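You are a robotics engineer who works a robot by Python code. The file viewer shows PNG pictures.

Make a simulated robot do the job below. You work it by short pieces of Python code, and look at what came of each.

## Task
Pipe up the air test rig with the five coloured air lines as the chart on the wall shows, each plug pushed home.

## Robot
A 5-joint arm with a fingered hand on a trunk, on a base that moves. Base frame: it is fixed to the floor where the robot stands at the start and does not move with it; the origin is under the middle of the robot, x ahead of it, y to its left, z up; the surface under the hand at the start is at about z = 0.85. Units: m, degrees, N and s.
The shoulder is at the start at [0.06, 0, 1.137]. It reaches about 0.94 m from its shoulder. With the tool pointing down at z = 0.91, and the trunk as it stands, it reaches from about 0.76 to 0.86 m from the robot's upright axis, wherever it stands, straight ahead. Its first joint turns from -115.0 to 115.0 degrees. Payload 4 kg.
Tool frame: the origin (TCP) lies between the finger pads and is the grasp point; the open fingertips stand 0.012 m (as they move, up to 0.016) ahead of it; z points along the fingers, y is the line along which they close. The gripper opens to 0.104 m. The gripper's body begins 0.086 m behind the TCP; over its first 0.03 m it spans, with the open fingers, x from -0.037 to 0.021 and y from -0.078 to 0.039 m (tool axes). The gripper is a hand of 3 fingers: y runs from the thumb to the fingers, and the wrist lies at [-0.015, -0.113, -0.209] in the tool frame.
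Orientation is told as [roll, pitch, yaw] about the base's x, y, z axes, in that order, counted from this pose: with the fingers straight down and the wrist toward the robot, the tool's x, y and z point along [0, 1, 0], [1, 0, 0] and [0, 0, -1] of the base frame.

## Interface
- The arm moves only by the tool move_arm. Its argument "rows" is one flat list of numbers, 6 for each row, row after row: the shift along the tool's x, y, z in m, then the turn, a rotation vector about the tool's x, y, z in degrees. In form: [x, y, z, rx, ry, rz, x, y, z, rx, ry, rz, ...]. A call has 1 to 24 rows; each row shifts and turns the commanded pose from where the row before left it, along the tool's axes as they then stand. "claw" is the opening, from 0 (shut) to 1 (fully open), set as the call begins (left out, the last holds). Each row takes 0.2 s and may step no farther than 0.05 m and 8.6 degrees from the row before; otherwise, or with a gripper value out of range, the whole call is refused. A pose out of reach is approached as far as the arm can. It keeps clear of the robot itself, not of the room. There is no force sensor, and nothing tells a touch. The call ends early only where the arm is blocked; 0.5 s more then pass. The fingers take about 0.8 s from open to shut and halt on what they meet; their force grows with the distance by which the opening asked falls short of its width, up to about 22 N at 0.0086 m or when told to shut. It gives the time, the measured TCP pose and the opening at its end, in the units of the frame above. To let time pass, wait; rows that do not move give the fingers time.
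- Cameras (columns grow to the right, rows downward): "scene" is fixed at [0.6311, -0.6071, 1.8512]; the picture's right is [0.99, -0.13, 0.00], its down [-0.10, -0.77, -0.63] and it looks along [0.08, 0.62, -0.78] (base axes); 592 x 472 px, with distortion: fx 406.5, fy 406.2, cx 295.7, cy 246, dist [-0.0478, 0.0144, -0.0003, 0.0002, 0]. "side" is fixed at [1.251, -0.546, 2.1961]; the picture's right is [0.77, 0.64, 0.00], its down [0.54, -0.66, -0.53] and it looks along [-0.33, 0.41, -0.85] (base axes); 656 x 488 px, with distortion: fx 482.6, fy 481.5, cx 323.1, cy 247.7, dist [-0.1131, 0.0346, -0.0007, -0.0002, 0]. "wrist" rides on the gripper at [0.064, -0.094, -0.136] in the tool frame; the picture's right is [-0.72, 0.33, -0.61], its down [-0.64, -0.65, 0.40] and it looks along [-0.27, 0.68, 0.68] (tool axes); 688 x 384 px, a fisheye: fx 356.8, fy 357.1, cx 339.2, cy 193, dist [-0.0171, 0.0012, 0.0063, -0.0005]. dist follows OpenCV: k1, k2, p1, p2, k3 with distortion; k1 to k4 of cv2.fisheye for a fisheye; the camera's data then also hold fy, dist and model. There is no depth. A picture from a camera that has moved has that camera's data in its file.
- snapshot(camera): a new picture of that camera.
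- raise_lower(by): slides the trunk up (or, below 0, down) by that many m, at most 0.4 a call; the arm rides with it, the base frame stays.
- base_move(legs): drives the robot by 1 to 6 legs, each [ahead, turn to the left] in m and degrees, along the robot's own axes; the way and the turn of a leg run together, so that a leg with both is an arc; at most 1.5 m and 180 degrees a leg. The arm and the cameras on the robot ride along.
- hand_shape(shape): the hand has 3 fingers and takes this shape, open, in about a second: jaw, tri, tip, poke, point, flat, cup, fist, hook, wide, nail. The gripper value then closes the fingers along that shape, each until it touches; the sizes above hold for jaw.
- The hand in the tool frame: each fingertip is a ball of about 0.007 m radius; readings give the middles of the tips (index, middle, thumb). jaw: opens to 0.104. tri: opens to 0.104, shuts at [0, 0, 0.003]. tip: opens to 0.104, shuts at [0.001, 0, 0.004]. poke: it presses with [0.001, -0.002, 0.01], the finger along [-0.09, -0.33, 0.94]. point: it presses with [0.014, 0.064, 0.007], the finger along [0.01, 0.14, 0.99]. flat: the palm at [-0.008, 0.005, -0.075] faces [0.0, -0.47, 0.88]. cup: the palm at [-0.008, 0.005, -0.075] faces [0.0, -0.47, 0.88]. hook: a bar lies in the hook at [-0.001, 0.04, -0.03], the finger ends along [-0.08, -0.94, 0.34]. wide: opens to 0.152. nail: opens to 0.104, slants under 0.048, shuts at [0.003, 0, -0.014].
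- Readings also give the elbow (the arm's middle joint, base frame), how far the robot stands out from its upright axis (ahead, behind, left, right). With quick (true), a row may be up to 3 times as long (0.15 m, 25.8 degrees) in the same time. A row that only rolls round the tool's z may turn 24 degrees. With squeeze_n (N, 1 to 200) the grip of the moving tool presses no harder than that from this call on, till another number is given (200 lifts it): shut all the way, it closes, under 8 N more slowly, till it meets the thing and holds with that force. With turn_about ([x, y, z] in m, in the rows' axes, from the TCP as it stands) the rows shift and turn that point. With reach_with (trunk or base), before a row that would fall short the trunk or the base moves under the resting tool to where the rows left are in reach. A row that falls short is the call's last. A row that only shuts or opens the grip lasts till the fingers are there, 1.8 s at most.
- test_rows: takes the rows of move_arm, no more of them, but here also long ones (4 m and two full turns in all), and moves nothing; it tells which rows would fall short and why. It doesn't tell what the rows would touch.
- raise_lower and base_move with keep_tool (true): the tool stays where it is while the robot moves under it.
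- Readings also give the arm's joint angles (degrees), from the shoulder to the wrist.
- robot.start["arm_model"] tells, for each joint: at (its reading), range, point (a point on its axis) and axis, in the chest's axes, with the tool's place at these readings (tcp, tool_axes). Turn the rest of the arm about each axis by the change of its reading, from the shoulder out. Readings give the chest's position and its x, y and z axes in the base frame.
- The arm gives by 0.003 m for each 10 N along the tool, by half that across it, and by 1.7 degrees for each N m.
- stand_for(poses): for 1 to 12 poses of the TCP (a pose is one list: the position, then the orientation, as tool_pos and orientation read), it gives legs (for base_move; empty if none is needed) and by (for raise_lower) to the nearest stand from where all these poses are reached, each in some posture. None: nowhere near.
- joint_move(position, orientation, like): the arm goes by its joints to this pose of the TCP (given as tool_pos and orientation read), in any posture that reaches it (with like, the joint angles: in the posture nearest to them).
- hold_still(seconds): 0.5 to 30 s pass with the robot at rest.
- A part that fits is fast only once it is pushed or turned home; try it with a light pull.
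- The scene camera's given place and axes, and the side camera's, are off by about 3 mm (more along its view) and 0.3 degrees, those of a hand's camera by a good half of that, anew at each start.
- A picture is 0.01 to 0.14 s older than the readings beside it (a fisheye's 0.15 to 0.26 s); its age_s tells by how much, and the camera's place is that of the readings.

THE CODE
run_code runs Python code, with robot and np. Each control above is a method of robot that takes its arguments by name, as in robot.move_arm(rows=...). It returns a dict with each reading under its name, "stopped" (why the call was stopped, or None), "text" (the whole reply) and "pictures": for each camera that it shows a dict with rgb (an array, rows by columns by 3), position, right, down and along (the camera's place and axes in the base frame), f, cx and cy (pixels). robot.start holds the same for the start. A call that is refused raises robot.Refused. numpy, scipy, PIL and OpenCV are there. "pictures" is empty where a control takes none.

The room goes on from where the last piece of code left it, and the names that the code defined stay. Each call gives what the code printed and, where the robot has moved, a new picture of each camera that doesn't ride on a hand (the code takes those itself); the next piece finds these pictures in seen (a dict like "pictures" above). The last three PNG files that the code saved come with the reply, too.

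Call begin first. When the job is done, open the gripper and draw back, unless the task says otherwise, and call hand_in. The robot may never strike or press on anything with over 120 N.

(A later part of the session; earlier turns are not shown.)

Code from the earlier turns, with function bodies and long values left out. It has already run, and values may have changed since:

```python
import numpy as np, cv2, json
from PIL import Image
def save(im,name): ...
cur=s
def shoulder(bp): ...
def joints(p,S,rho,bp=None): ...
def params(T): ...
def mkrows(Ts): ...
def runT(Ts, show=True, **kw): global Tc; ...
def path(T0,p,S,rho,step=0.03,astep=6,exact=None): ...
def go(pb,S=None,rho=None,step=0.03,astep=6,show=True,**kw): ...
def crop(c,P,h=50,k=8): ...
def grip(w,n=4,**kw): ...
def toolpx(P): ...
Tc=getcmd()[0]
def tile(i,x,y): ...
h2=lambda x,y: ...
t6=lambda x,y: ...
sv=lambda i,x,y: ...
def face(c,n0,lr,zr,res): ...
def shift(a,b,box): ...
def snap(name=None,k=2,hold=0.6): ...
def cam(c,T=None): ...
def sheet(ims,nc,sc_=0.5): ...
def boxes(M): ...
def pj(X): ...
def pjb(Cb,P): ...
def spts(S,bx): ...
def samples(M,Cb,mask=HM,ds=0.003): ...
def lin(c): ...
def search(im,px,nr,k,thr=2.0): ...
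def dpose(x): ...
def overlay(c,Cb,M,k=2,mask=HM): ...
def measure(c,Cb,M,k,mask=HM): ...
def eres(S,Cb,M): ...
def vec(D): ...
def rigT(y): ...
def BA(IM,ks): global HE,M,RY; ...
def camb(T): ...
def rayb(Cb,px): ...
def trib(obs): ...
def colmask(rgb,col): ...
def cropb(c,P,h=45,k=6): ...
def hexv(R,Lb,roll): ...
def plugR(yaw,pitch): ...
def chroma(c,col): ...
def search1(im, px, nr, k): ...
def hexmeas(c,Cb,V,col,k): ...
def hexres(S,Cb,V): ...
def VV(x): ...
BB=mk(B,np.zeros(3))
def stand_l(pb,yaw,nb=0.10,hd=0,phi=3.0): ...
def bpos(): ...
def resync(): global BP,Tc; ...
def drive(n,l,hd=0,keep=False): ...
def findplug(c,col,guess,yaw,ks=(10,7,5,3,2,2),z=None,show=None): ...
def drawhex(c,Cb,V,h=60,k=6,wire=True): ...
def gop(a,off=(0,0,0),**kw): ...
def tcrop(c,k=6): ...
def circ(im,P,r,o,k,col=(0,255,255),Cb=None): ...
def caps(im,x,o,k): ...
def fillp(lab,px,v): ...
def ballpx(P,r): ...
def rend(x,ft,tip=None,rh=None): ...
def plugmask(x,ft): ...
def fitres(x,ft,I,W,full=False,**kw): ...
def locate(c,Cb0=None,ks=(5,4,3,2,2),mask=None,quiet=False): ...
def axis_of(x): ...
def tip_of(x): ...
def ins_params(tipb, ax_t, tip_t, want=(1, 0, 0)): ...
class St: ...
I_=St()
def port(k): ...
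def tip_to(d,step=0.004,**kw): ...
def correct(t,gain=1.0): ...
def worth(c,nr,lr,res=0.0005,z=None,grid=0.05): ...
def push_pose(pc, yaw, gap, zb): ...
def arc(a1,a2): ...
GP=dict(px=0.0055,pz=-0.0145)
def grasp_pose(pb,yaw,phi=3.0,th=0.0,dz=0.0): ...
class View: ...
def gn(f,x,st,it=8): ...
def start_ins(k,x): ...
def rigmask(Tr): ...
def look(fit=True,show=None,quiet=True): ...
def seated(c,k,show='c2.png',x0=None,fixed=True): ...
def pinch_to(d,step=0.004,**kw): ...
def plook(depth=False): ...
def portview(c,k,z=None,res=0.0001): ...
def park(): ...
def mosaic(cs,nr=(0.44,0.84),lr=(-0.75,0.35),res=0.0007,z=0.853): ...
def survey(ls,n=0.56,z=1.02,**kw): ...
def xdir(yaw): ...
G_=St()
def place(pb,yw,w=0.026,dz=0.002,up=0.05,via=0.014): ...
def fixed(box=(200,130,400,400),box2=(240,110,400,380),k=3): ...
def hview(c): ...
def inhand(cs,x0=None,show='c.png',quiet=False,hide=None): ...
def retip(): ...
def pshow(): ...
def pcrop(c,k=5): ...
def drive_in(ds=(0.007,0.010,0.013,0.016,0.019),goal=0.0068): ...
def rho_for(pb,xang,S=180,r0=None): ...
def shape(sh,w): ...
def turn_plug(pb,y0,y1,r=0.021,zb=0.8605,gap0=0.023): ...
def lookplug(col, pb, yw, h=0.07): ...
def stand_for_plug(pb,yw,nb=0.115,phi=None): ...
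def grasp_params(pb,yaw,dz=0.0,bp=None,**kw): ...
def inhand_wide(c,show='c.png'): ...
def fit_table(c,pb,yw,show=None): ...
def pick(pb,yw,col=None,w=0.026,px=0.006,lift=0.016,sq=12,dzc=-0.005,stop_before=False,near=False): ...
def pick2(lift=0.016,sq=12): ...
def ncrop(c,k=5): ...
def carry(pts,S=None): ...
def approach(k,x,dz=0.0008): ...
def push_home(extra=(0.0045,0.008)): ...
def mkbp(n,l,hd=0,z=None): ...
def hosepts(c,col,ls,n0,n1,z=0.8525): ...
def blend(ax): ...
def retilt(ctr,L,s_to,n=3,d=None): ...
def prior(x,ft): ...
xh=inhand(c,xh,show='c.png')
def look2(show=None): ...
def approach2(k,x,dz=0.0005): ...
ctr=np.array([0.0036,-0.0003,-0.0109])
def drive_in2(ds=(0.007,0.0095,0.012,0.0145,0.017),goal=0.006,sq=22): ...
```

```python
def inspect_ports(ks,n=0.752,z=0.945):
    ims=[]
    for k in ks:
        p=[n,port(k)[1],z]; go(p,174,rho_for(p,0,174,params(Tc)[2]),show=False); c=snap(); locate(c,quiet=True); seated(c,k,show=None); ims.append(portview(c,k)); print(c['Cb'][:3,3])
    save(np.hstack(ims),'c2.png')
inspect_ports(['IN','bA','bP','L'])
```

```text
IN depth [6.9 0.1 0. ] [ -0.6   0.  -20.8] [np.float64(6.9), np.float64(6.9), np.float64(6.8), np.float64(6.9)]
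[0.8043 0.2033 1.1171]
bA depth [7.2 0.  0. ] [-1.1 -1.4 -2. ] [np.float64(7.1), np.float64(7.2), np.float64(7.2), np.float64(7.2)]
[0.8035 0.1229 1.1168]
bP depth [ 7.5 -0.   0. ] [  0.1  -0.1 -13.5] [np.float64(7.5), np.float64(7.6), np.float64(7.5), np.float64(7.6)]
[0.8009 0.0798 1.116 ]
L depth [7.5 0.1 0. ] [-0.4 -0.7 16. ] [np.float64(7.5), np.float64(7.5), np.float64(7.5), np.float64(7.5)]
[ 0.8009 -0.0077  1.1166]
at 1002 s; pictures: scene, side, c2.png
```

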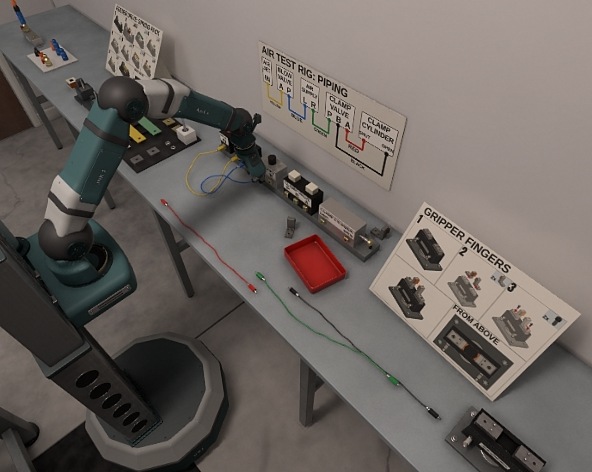

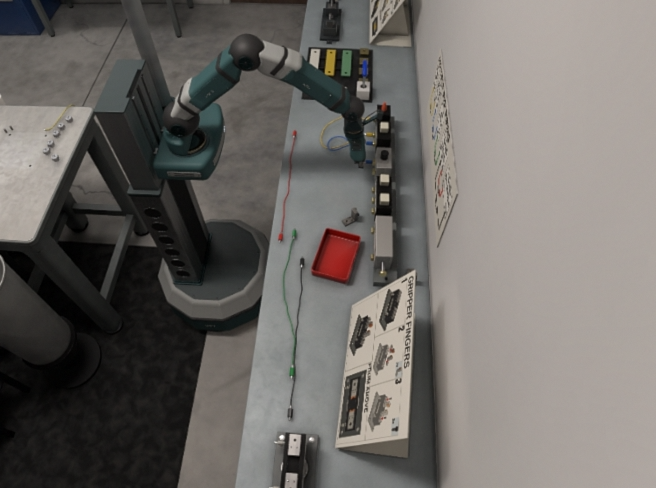

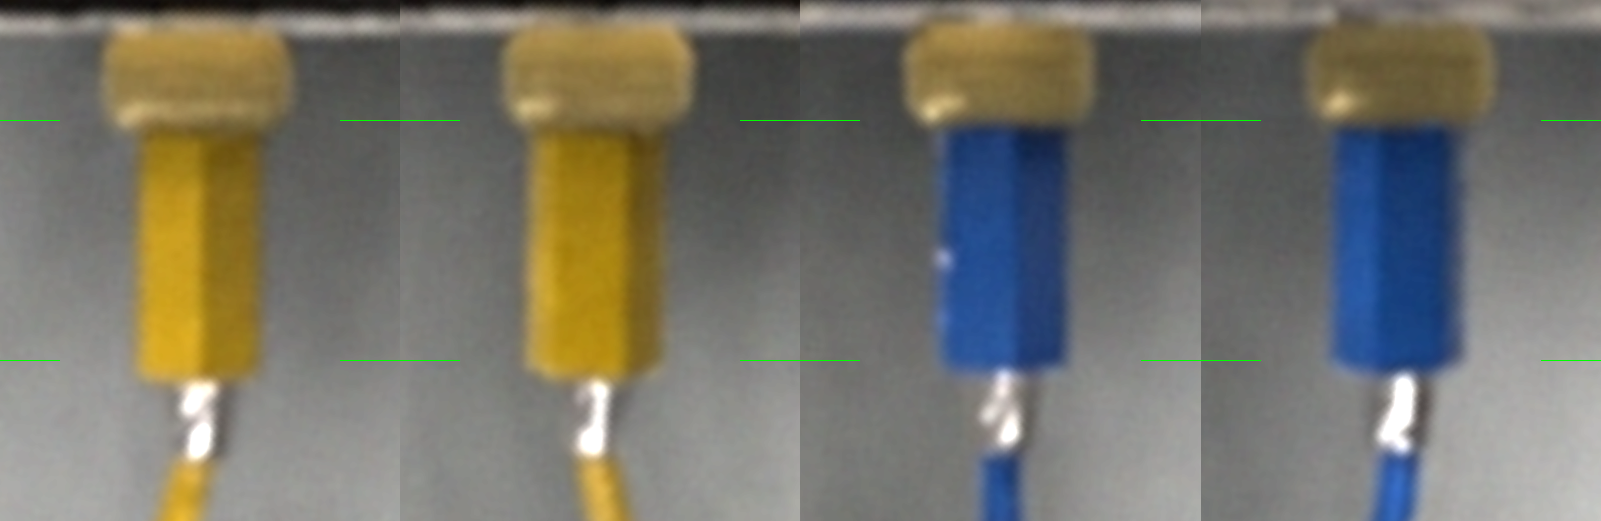

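```python
p=[0.70,-0.03,1.02]; go(p,178,rho_for(p,0,178,params(Tc)[2]),show=False)
cs=survey([-0.15,-0.30,-0.45],n=0.55,lr=(-0.85,0.0),res=0.0006)
pg,yg=findplug(cs[1],'green',np.array([0.545,-0.295]),95); print(pg,yg,stand_for_plug(pg,yg,0.10))
```

```text
plug green [ 0.5456 -0.2945] 93.0 res 0.13 47
[ 0.5456 -0.2945] 92.95650084094495 -0.39627625927955135
at 1010 s; pictures: scene, side, m.png
```

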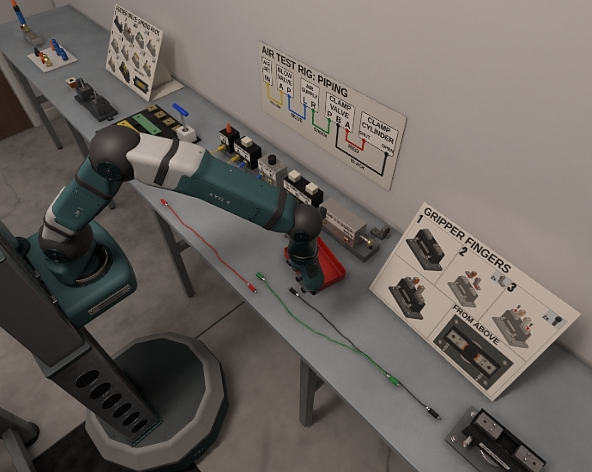

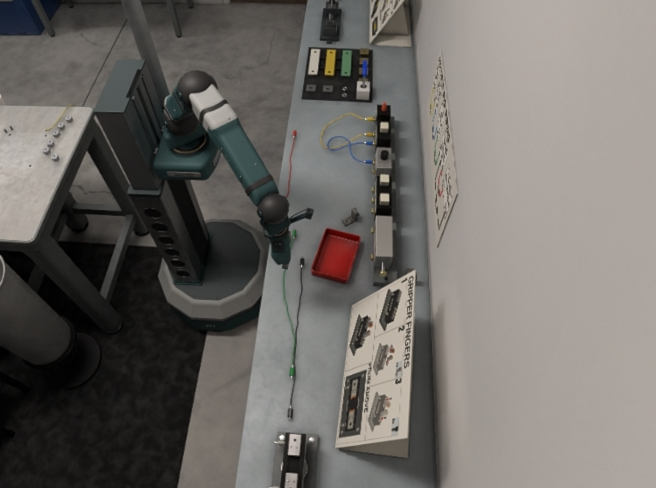

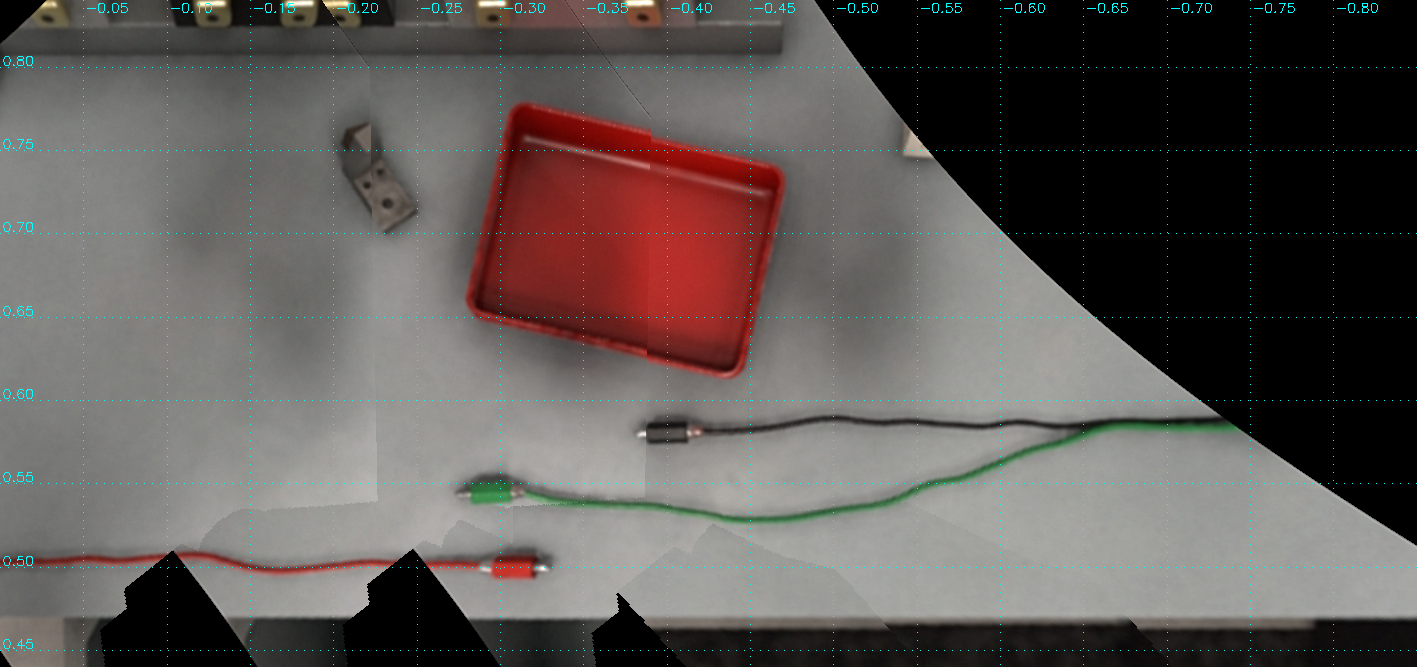

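```python
park(); drive(0.10,-0.405); b=bpos()
go([0.56,b[1]+0.08,1.03],160,10,show=False)
grip(0.026,squeeze_n=200)
pick(pg,yg,'green',w=0.026,px=0.0065)
```

```text
t 1024.4 tcp(b) [ 0.5415 -0.4073  1.1191] ori [0.1, 22.2, 30.7] q [  3.6  -3.  118.9  49.1   0.2] open 0.0228 base(b) [ 0.0973 -0.3929] -1.0 chz 1.1378  
open 0.0259 [[0.0023, 0.02, -0.0142], [-0.0096, -0.0047, -0.0474], [0.0023, -0.0214, -0.0154]]
phi 5.9 joints [-12.  34. 142. -33.  10.]
plug green [ 0.5463 -0.2945] 91.8 res 0.36 85
phi 7.1
near fit [-0.4 -0.8] -1.6 off [-0.5  0.9 -0.5]
ball z [0.8652 0.8671]
plug in tool [ 2.7  1.6 -3.8]
open 0.0064 [[0.0039, 0.0089, -0.0126], [-0.0093, -0.0038, -0.0561], [0.0058, -0.0131, -0.0169]]
open 0.0049 [[0.0039, 0.0091, -0.0127], [-0.0091, -0.0025, -0.0577], [0.0049, -0.0135, -0.0148]]
at 1040 s; pictures: scene, side, c2.png, c.png
```

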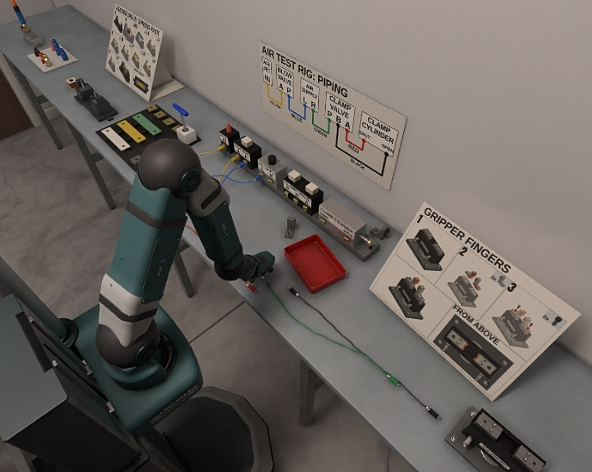

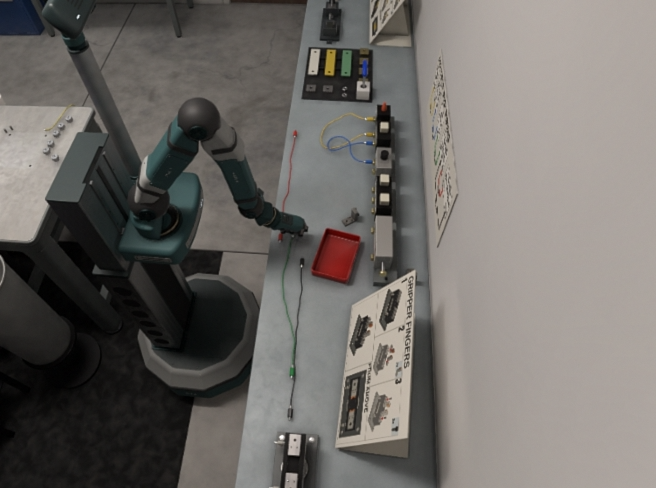

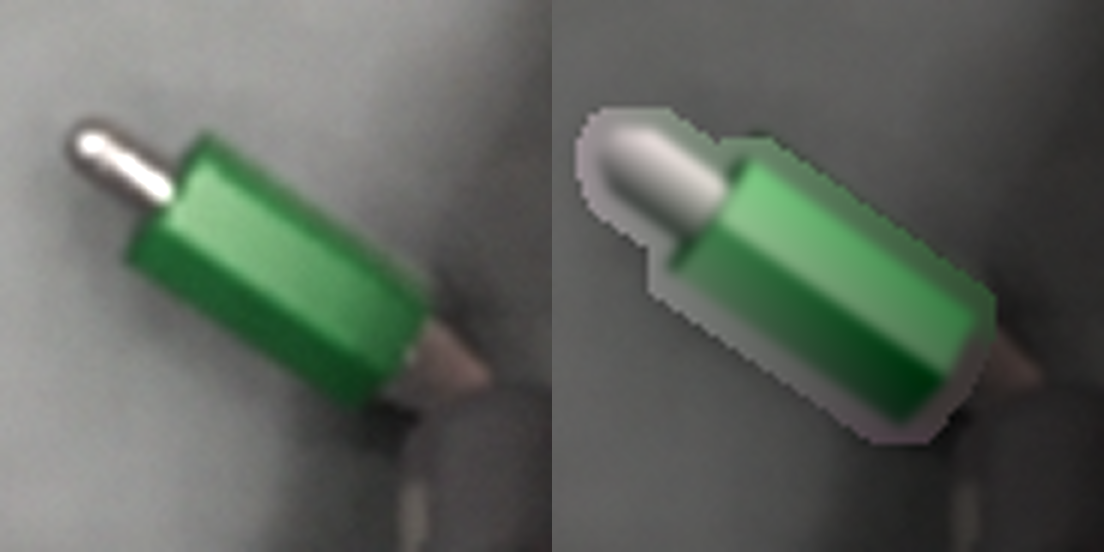

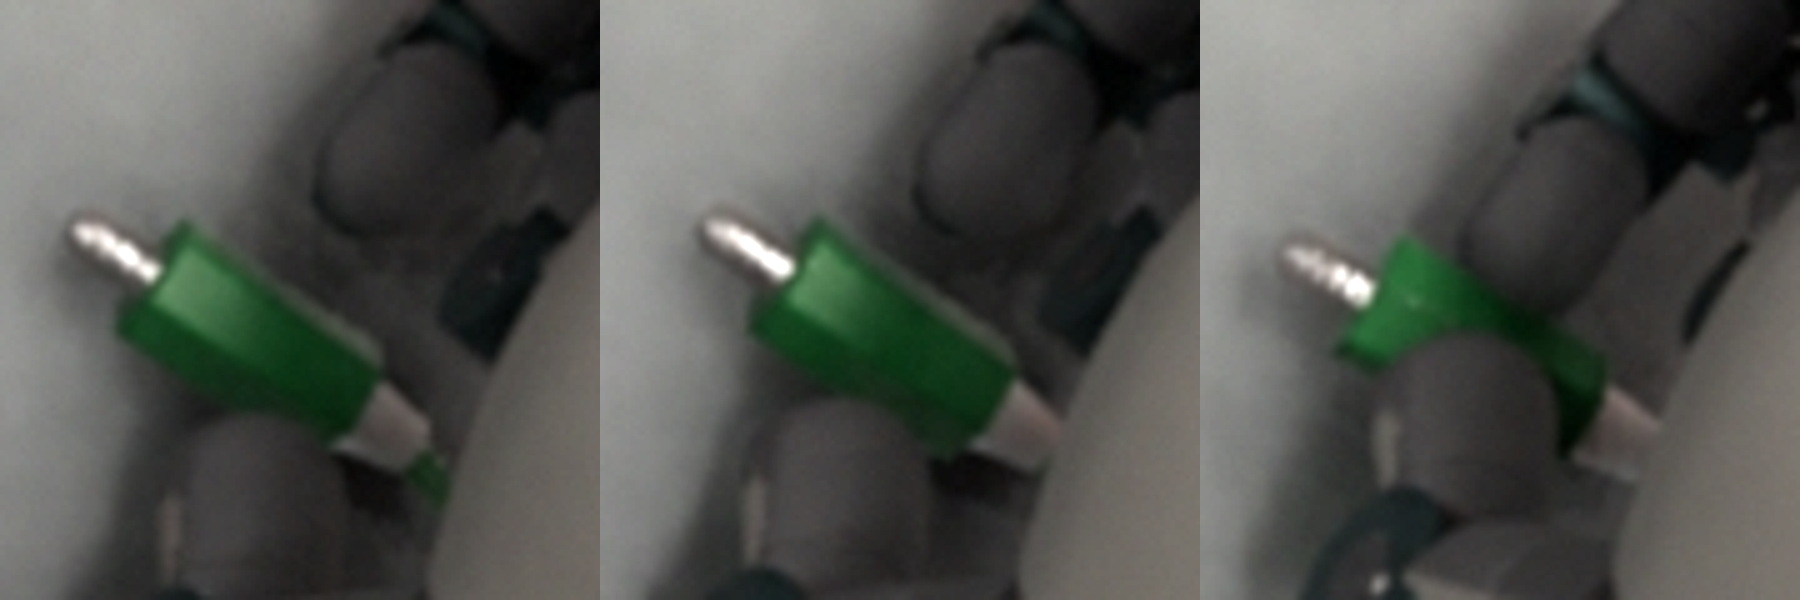

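```python
print(cur['stopped'],cur['joint angles'])
GP['px']=0.003; pg2=np.array([0.565,-0.245]); a,phi=grasp_params(pg2,96); print(phi,joints(*a))
gop(a,[0,0,0.016],step=0.006,astep=2,show=False); c0=snap()
gop(a,[0,0,0.007],step=0.004,show=False); grip(0.026,squeeze_n=200); gop(a,[0,-0.012,0.024],step=0.008,show=False); c=snap('w.png')
pg,yg=findplug(c,'green',pg2,96); pg,yg,_=fit_table(c,pg,yg,'c2.png'); print(pg,yg,grasp_params(pg,yg)[1])
```

```text
None [-11.4, 29.3, 0.0, 144.1, 0.0, -31.0, 11.4]
8.353410906470183 (array([-17.9122,  35.2416, 136.6292, -29.6701,  13.7117]), np.float64(0.32565845288751694))
open 0.0253 [[0.0023, 0.0196, -0.0138], [-0.0089, -0.0031, -0.047], [0.0034, -0.0207, -0.0144]]
plug green [ 0.5662 -0.2436] 96.8 res 0.3 81
[ 0.5659 -0.243 ] 99.74730770450489 5.769239801227063
at 1047 s; pictures: scene, side, w.png, c2.png
```

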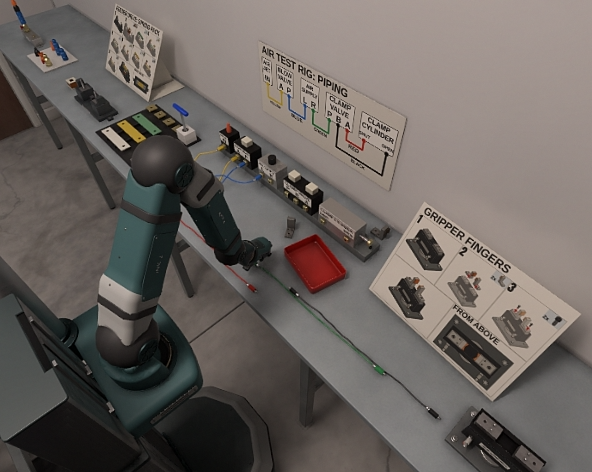

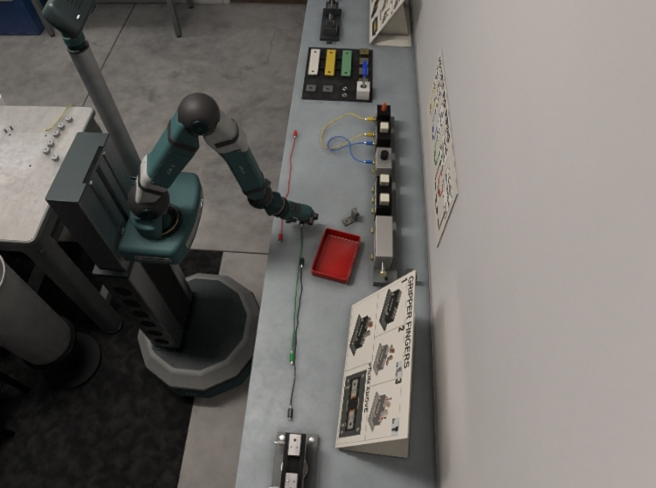

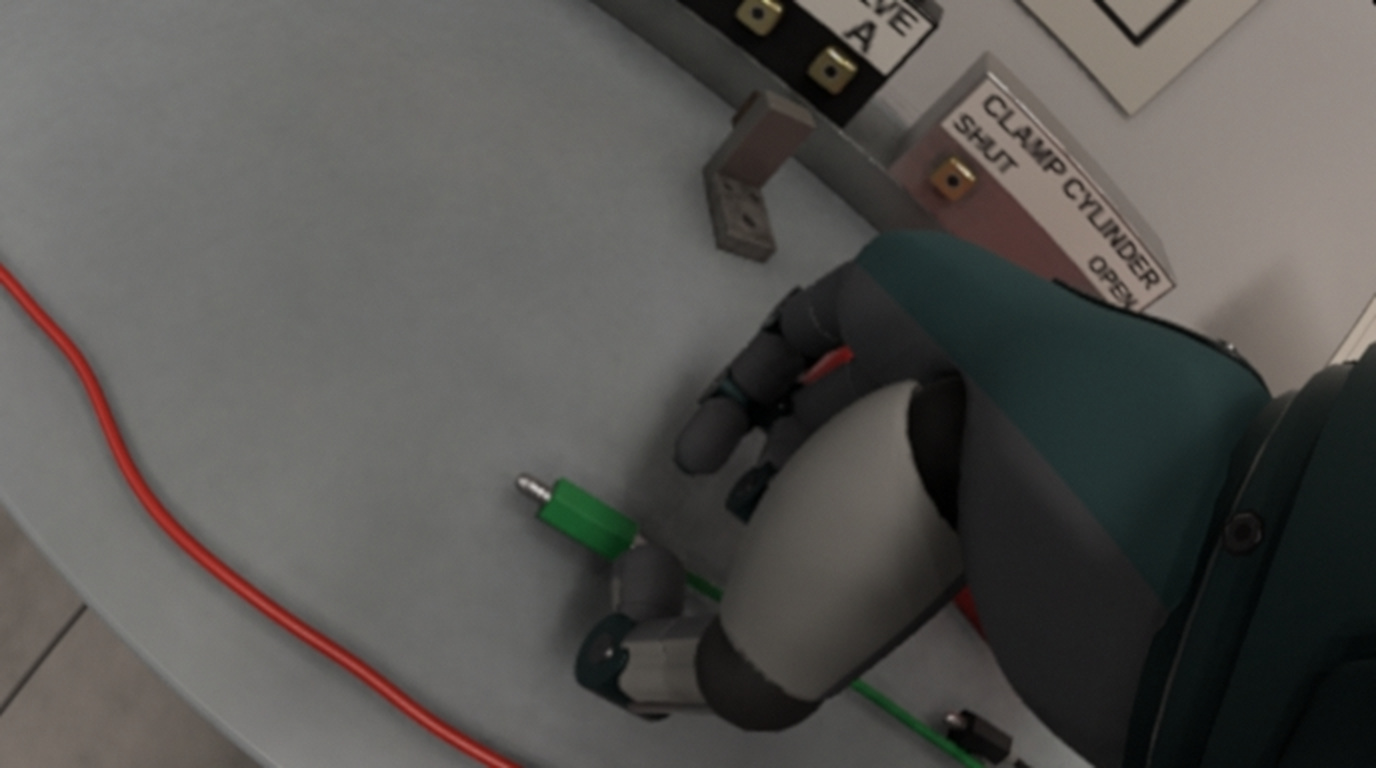

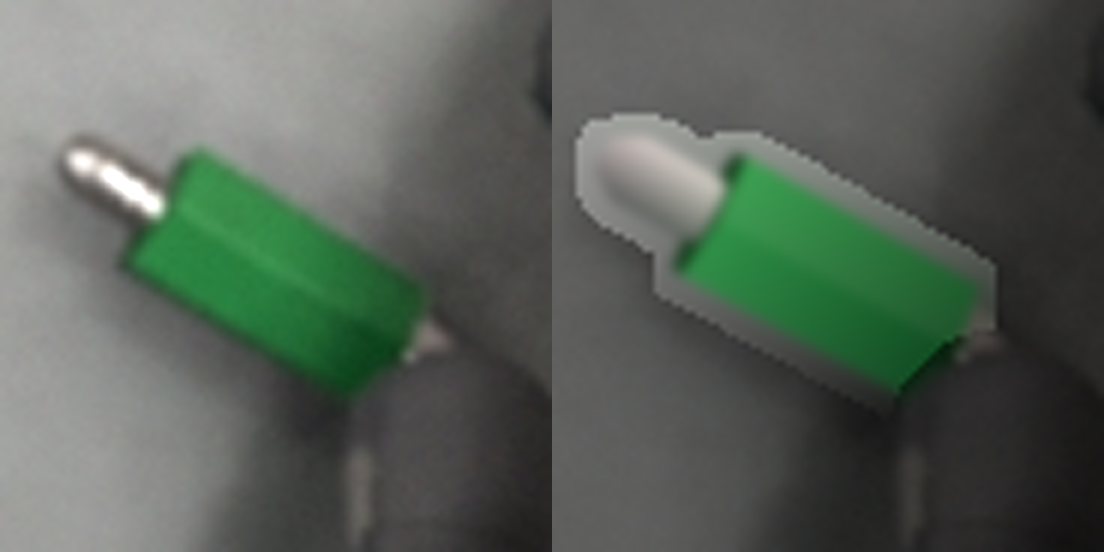

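```python
pick(pg,yg,'green',w=0.026,px=0.0065,near=True)
```

```text
phi 5.4 joints [-18.  35. 136. -28.   9.]
near fit [-0.8 -1.6] -8.9 off [-0.3  0.9 -0.6]
ball z [0.8565 0.8573]
plug in tool [  6.8  -1.1 -12.4]
open 0.0124 [[0.0044, 0.0092, -0.015], [-0.0093, -0.0026, -0.0501], [0.0024, -0.0164, -0.0156]]
open 0.0066 [[0.0042, 0.0089, -0.0134], [-0.0081, -0.0016, -0.057], [0.0022, -0.0135, -0.0154]]
at 1055 s; pictures: scene, side, c.png
```

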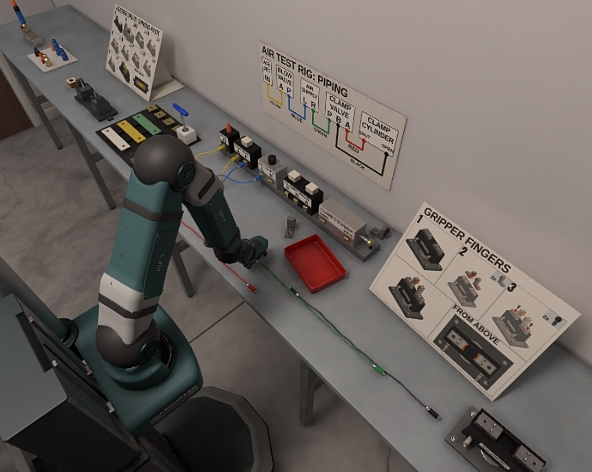

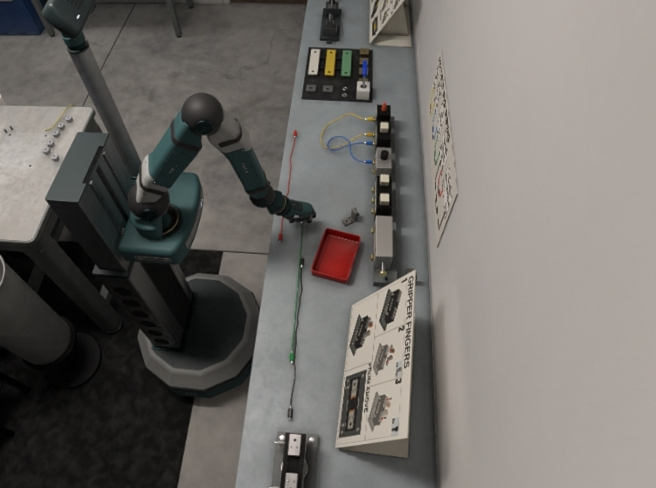

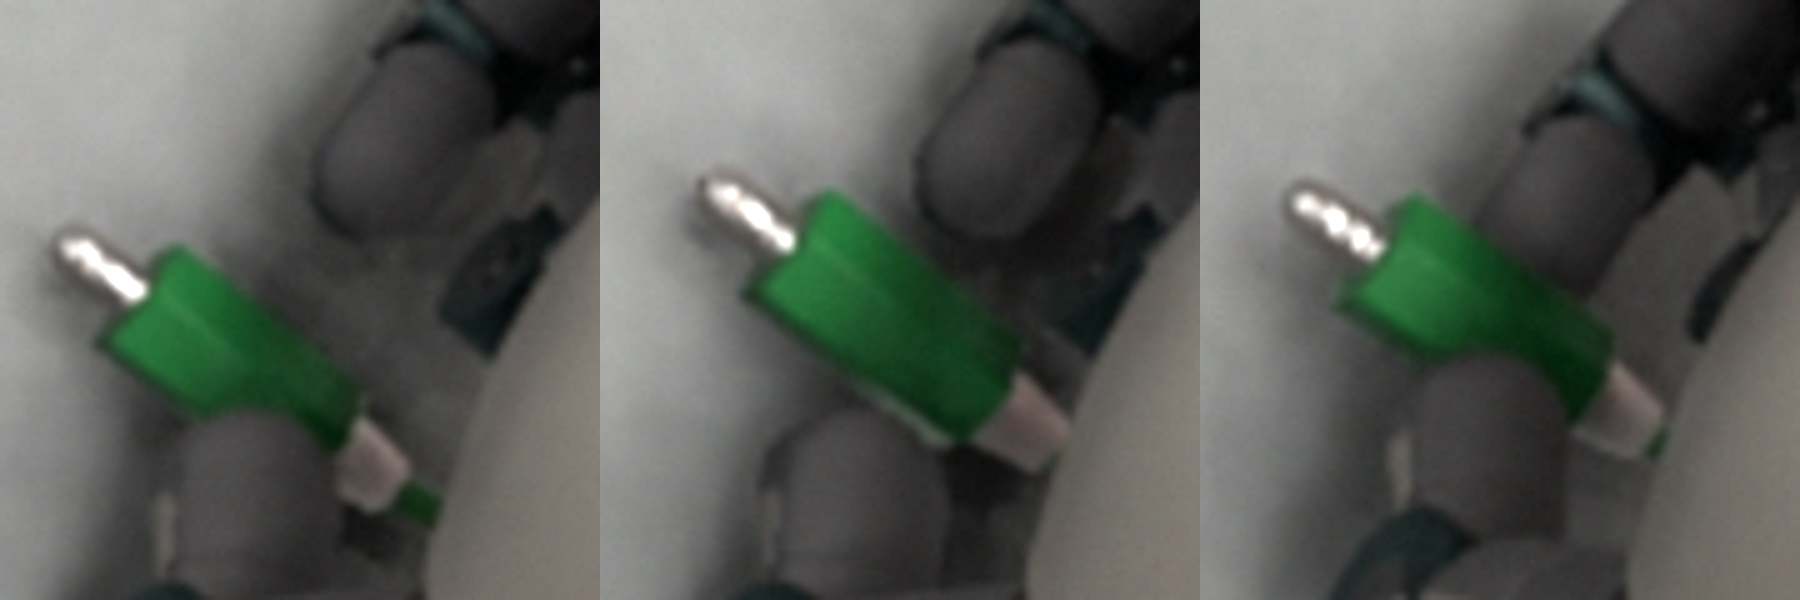

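```python
c=G_.pics[-1]; xh=inhand(c,np.array([0.0068,-0.002,-0.011,0,-0.1,0.05]),show='c.png'); print(c['ft'])
```

```text
in hand c [  7.5  -2.  -10.3] ang [-1.3 -6.4 23.7] tip [27.5 -2.4 -8.1] cost [4.69] prior [ 0.3  0.5 -0.  -0.7]
[[ 0.0042  0.0089 -0.0134]
 [-0.0081 -0.0016 -0.057 ]
 [ 0.0022 -0.0135 -0.0154]]
at 1055 s; pictures: c.png
```

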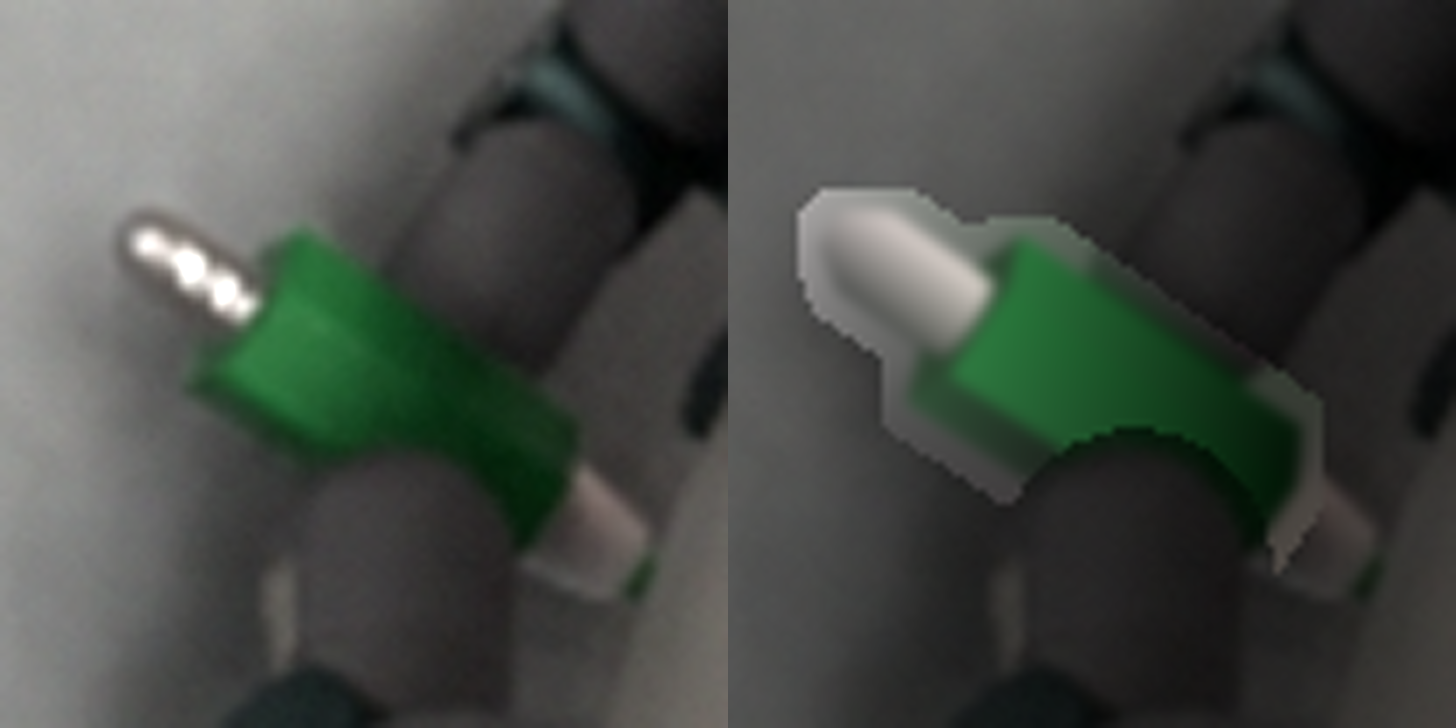

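```python
def retake(dz=None,w=0.022,sq=12):
    a,off=G_.a,G_.off; dz=G_.dzc if dz is None else dz
    gop(a,off+[0,0,0.001],step=0.006,show=False); grip(w,squeeze_n=200)
    gop(a,off+[0,0,dz],step=0.003,show=False); c=snap(); ps=[c]; print('ball z',(BB@c['Tm']@np.c_[c['ft'],np.ones(3)].T)[2,[0,2]]); r=fit_table(c,G_.pb,G_.yw); print(r)
    grip(0.0,n=6,squeeze_n=5); ps.append(snap())
    gop(a,off+[0,0,0.016],step=0.008,show=False); ps.append(snap()); grip(0.0,n=3,squeeze_n=sq); ps.append(snap()); G_.pics=ps
    save(sheet([ncrop(c) for c in ps],2,0.8),'c.png')
retake(-0.004)
c=G_.pics[-1]; xh=inhand(c,np.array([0.0068,-0.002,-0.011,0,-0.1,0.05]),show='c2.png')
```

```text
open 0.0226 [[0.0017, 0.0178, -0.0138], [-0.0078, -0.0039, -0.0472], [0.0024, -0.0195, -0.015]]
ball z [0.8559 0.8572]
(array([ 0.5625, -0.2422]), np.float64(87.9343493970066), array([ 0.008 , -0.0038, -0.0128]))
open 0.0107 [[0.0042, 0.01, -0.0137], [-0.0078, -0.0045, -0.0545], [0.0026, -0.0132, -0.0165]]
open 0.0082 [[0.003, 0.0099, -0.0136], [-0.0082, -0.0025, -0.0576], [0.004, -0.0129, -0.016]]
in hand c [  8.2  -1.1 -11.5] ang [ 1.4 -5.8 16.4] tip [28.3 -0.6 -9.4] cost [4.77] prior [ 0.2  0.   1.1 -0.7]
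at 1064 s; pictures: scene, side, c.png, c2.png
```

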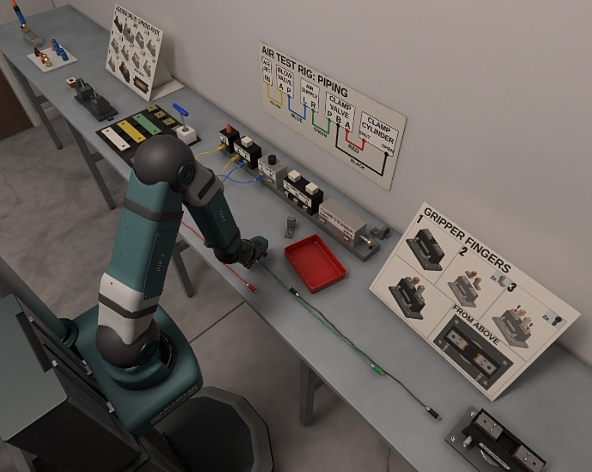

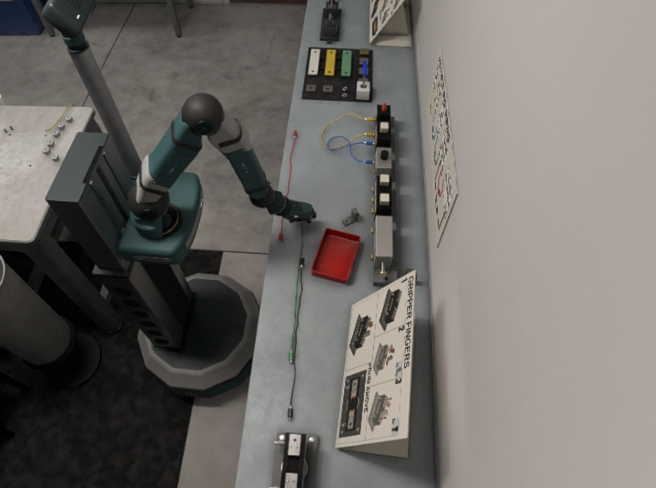

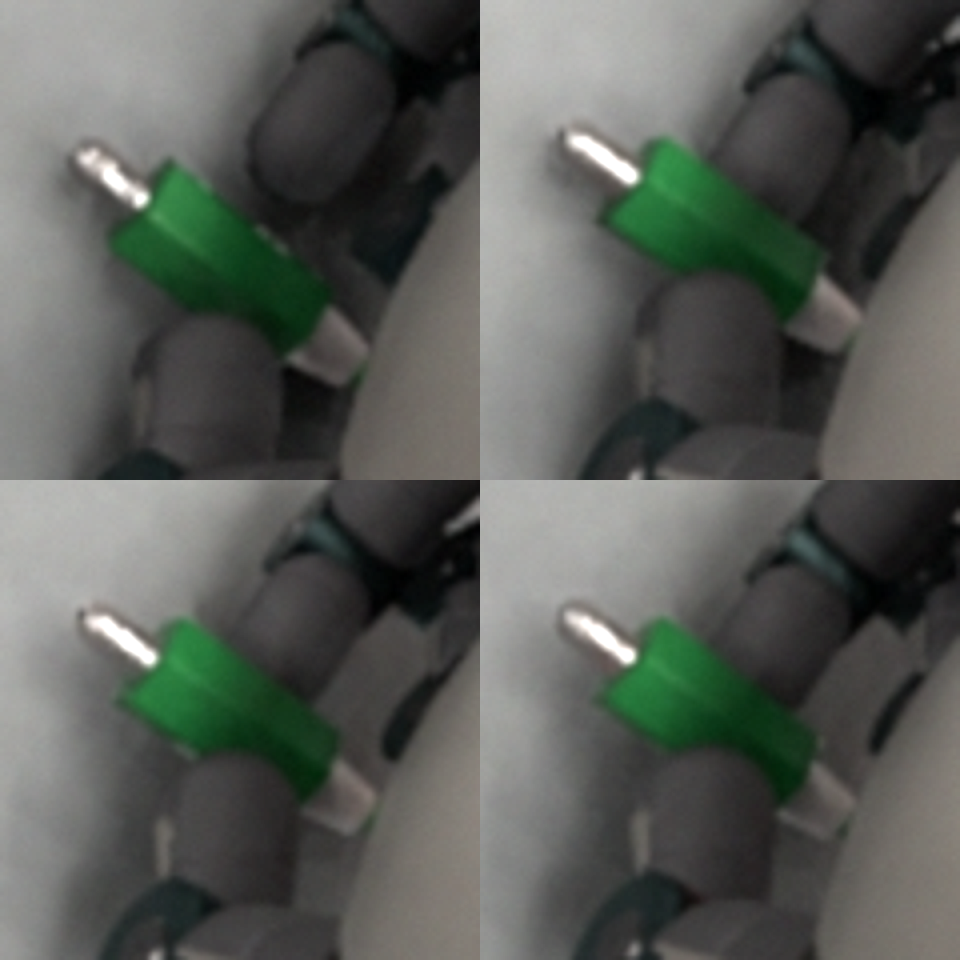

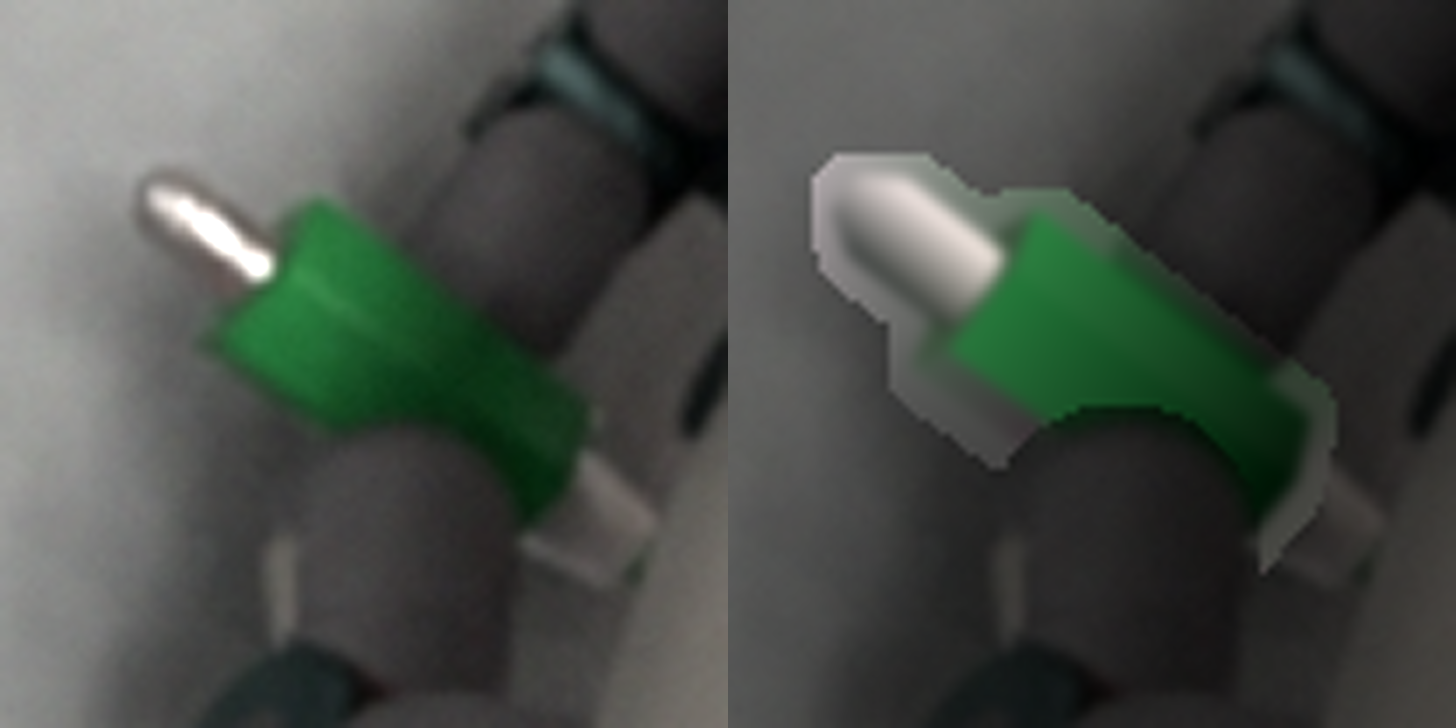

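```python
carry([([0.55,-0.225,0.89],92,155),([0.535,-0.10,0.93],85,180)])
drive(0.115,-0.10,keep=True)
c=snap(); xh=inhand(c,xh,show='c.png'); print(cur['opening'])
carry([([0.54,0.0,0.94],85,180)])
fixed(box=(140,130,400,400),box2=(240,110,400,380),k=3)
```

```text
t 1101.2 tcp(b) [ 0.5344 -0.105   0.9295] ori [-0.1, 37.4, 30.2] q [  2.9  21.1 125.3  33.8   2. ] open 0.0079 base(b) [ 0.1193 -0.1009] -0.3 chz 1.1372  
in hand c [  8.8  -0.7 -12.2] ang [-2.6 -3.6  4.7] tip [ 28.9  -1.6 -10.9] cost [3.39] prior [ 1.6 -0.6 -0.7 -0.5]
0.0079
at 1104 s; pictures: scene, side, c.png, f.png
```

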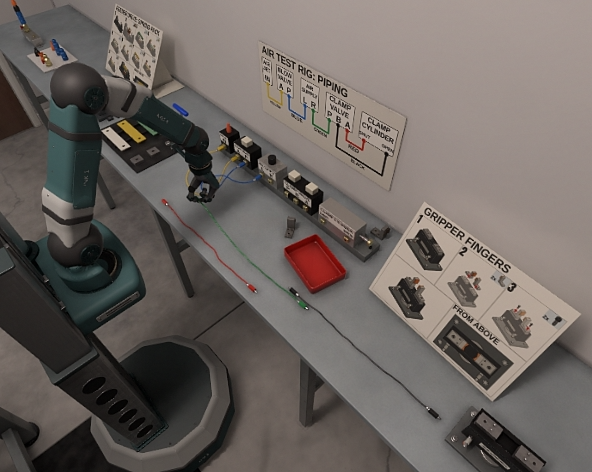

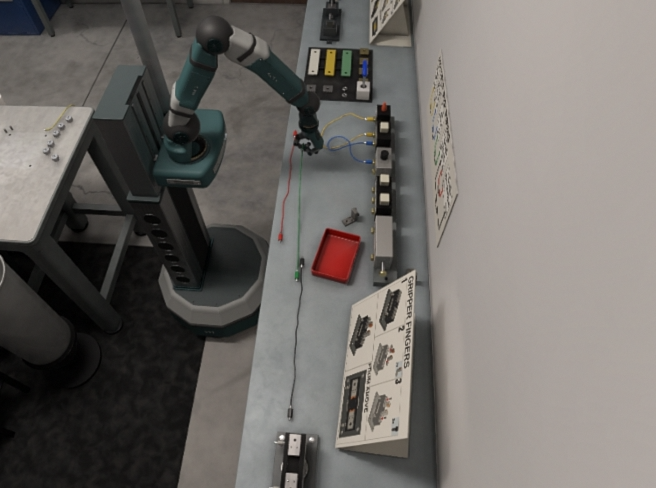

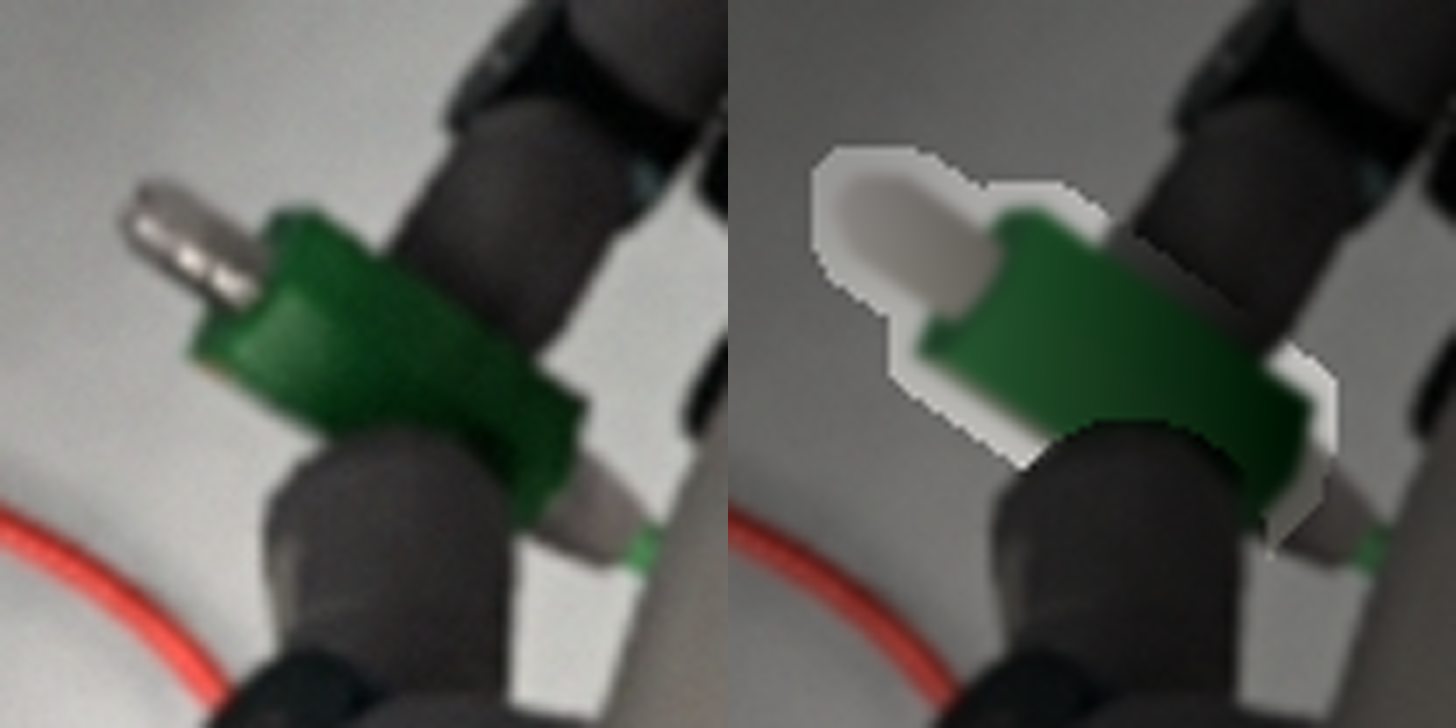

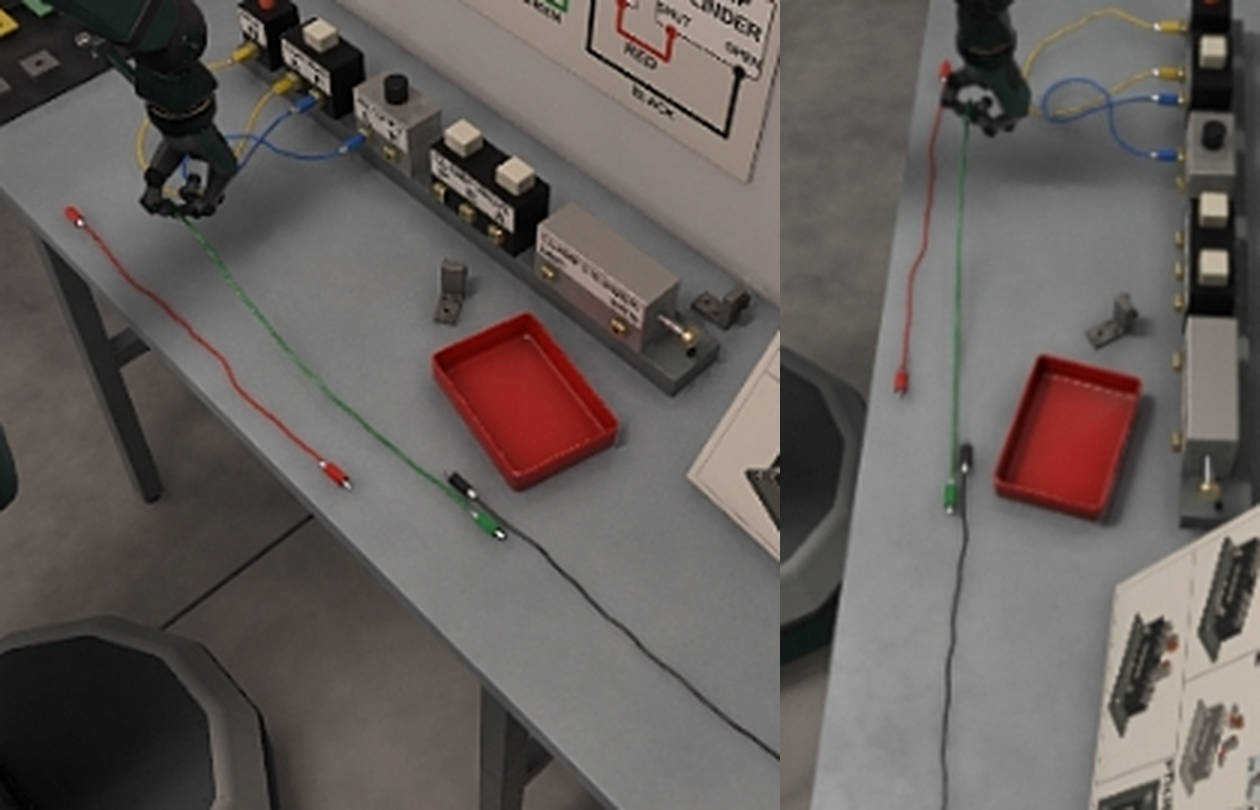

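```python
carry([([0.525,0.06,0.95],88,180),([0.55,0.16,0.96],85,180)])
fixed(box=(140,130,400,400),box2=(240,110,400,380),k=3); f1=np.array(Image.open('f.png'))
carry([([0.62,0.09,1.0],50,180),([0.68,-0.03,0.97],12,180),([0.72,-0.046,0.90],2,178)])
c=snap('w.png'); xh=inhand(c,xh,show='c.png'); print(cur['opening'])
fixed(box=(140,130,400,400),box2=(240,110,400,380),k=3); save(np.vstack([f1,np.array(Image.open('f.png'))]),'f.png')
```

```text
in hand c [  8.7  -0.6 -12.3] ang [ 0.6 -3.9  8. ] tip [ 28.9  -0.4 -11. ] cost [2.63] prior [ 1.2 -1.1  0.8 -0.5]
0.0078
at 1114 s; pictures: scene, side, w.png, c.png, f.png
```

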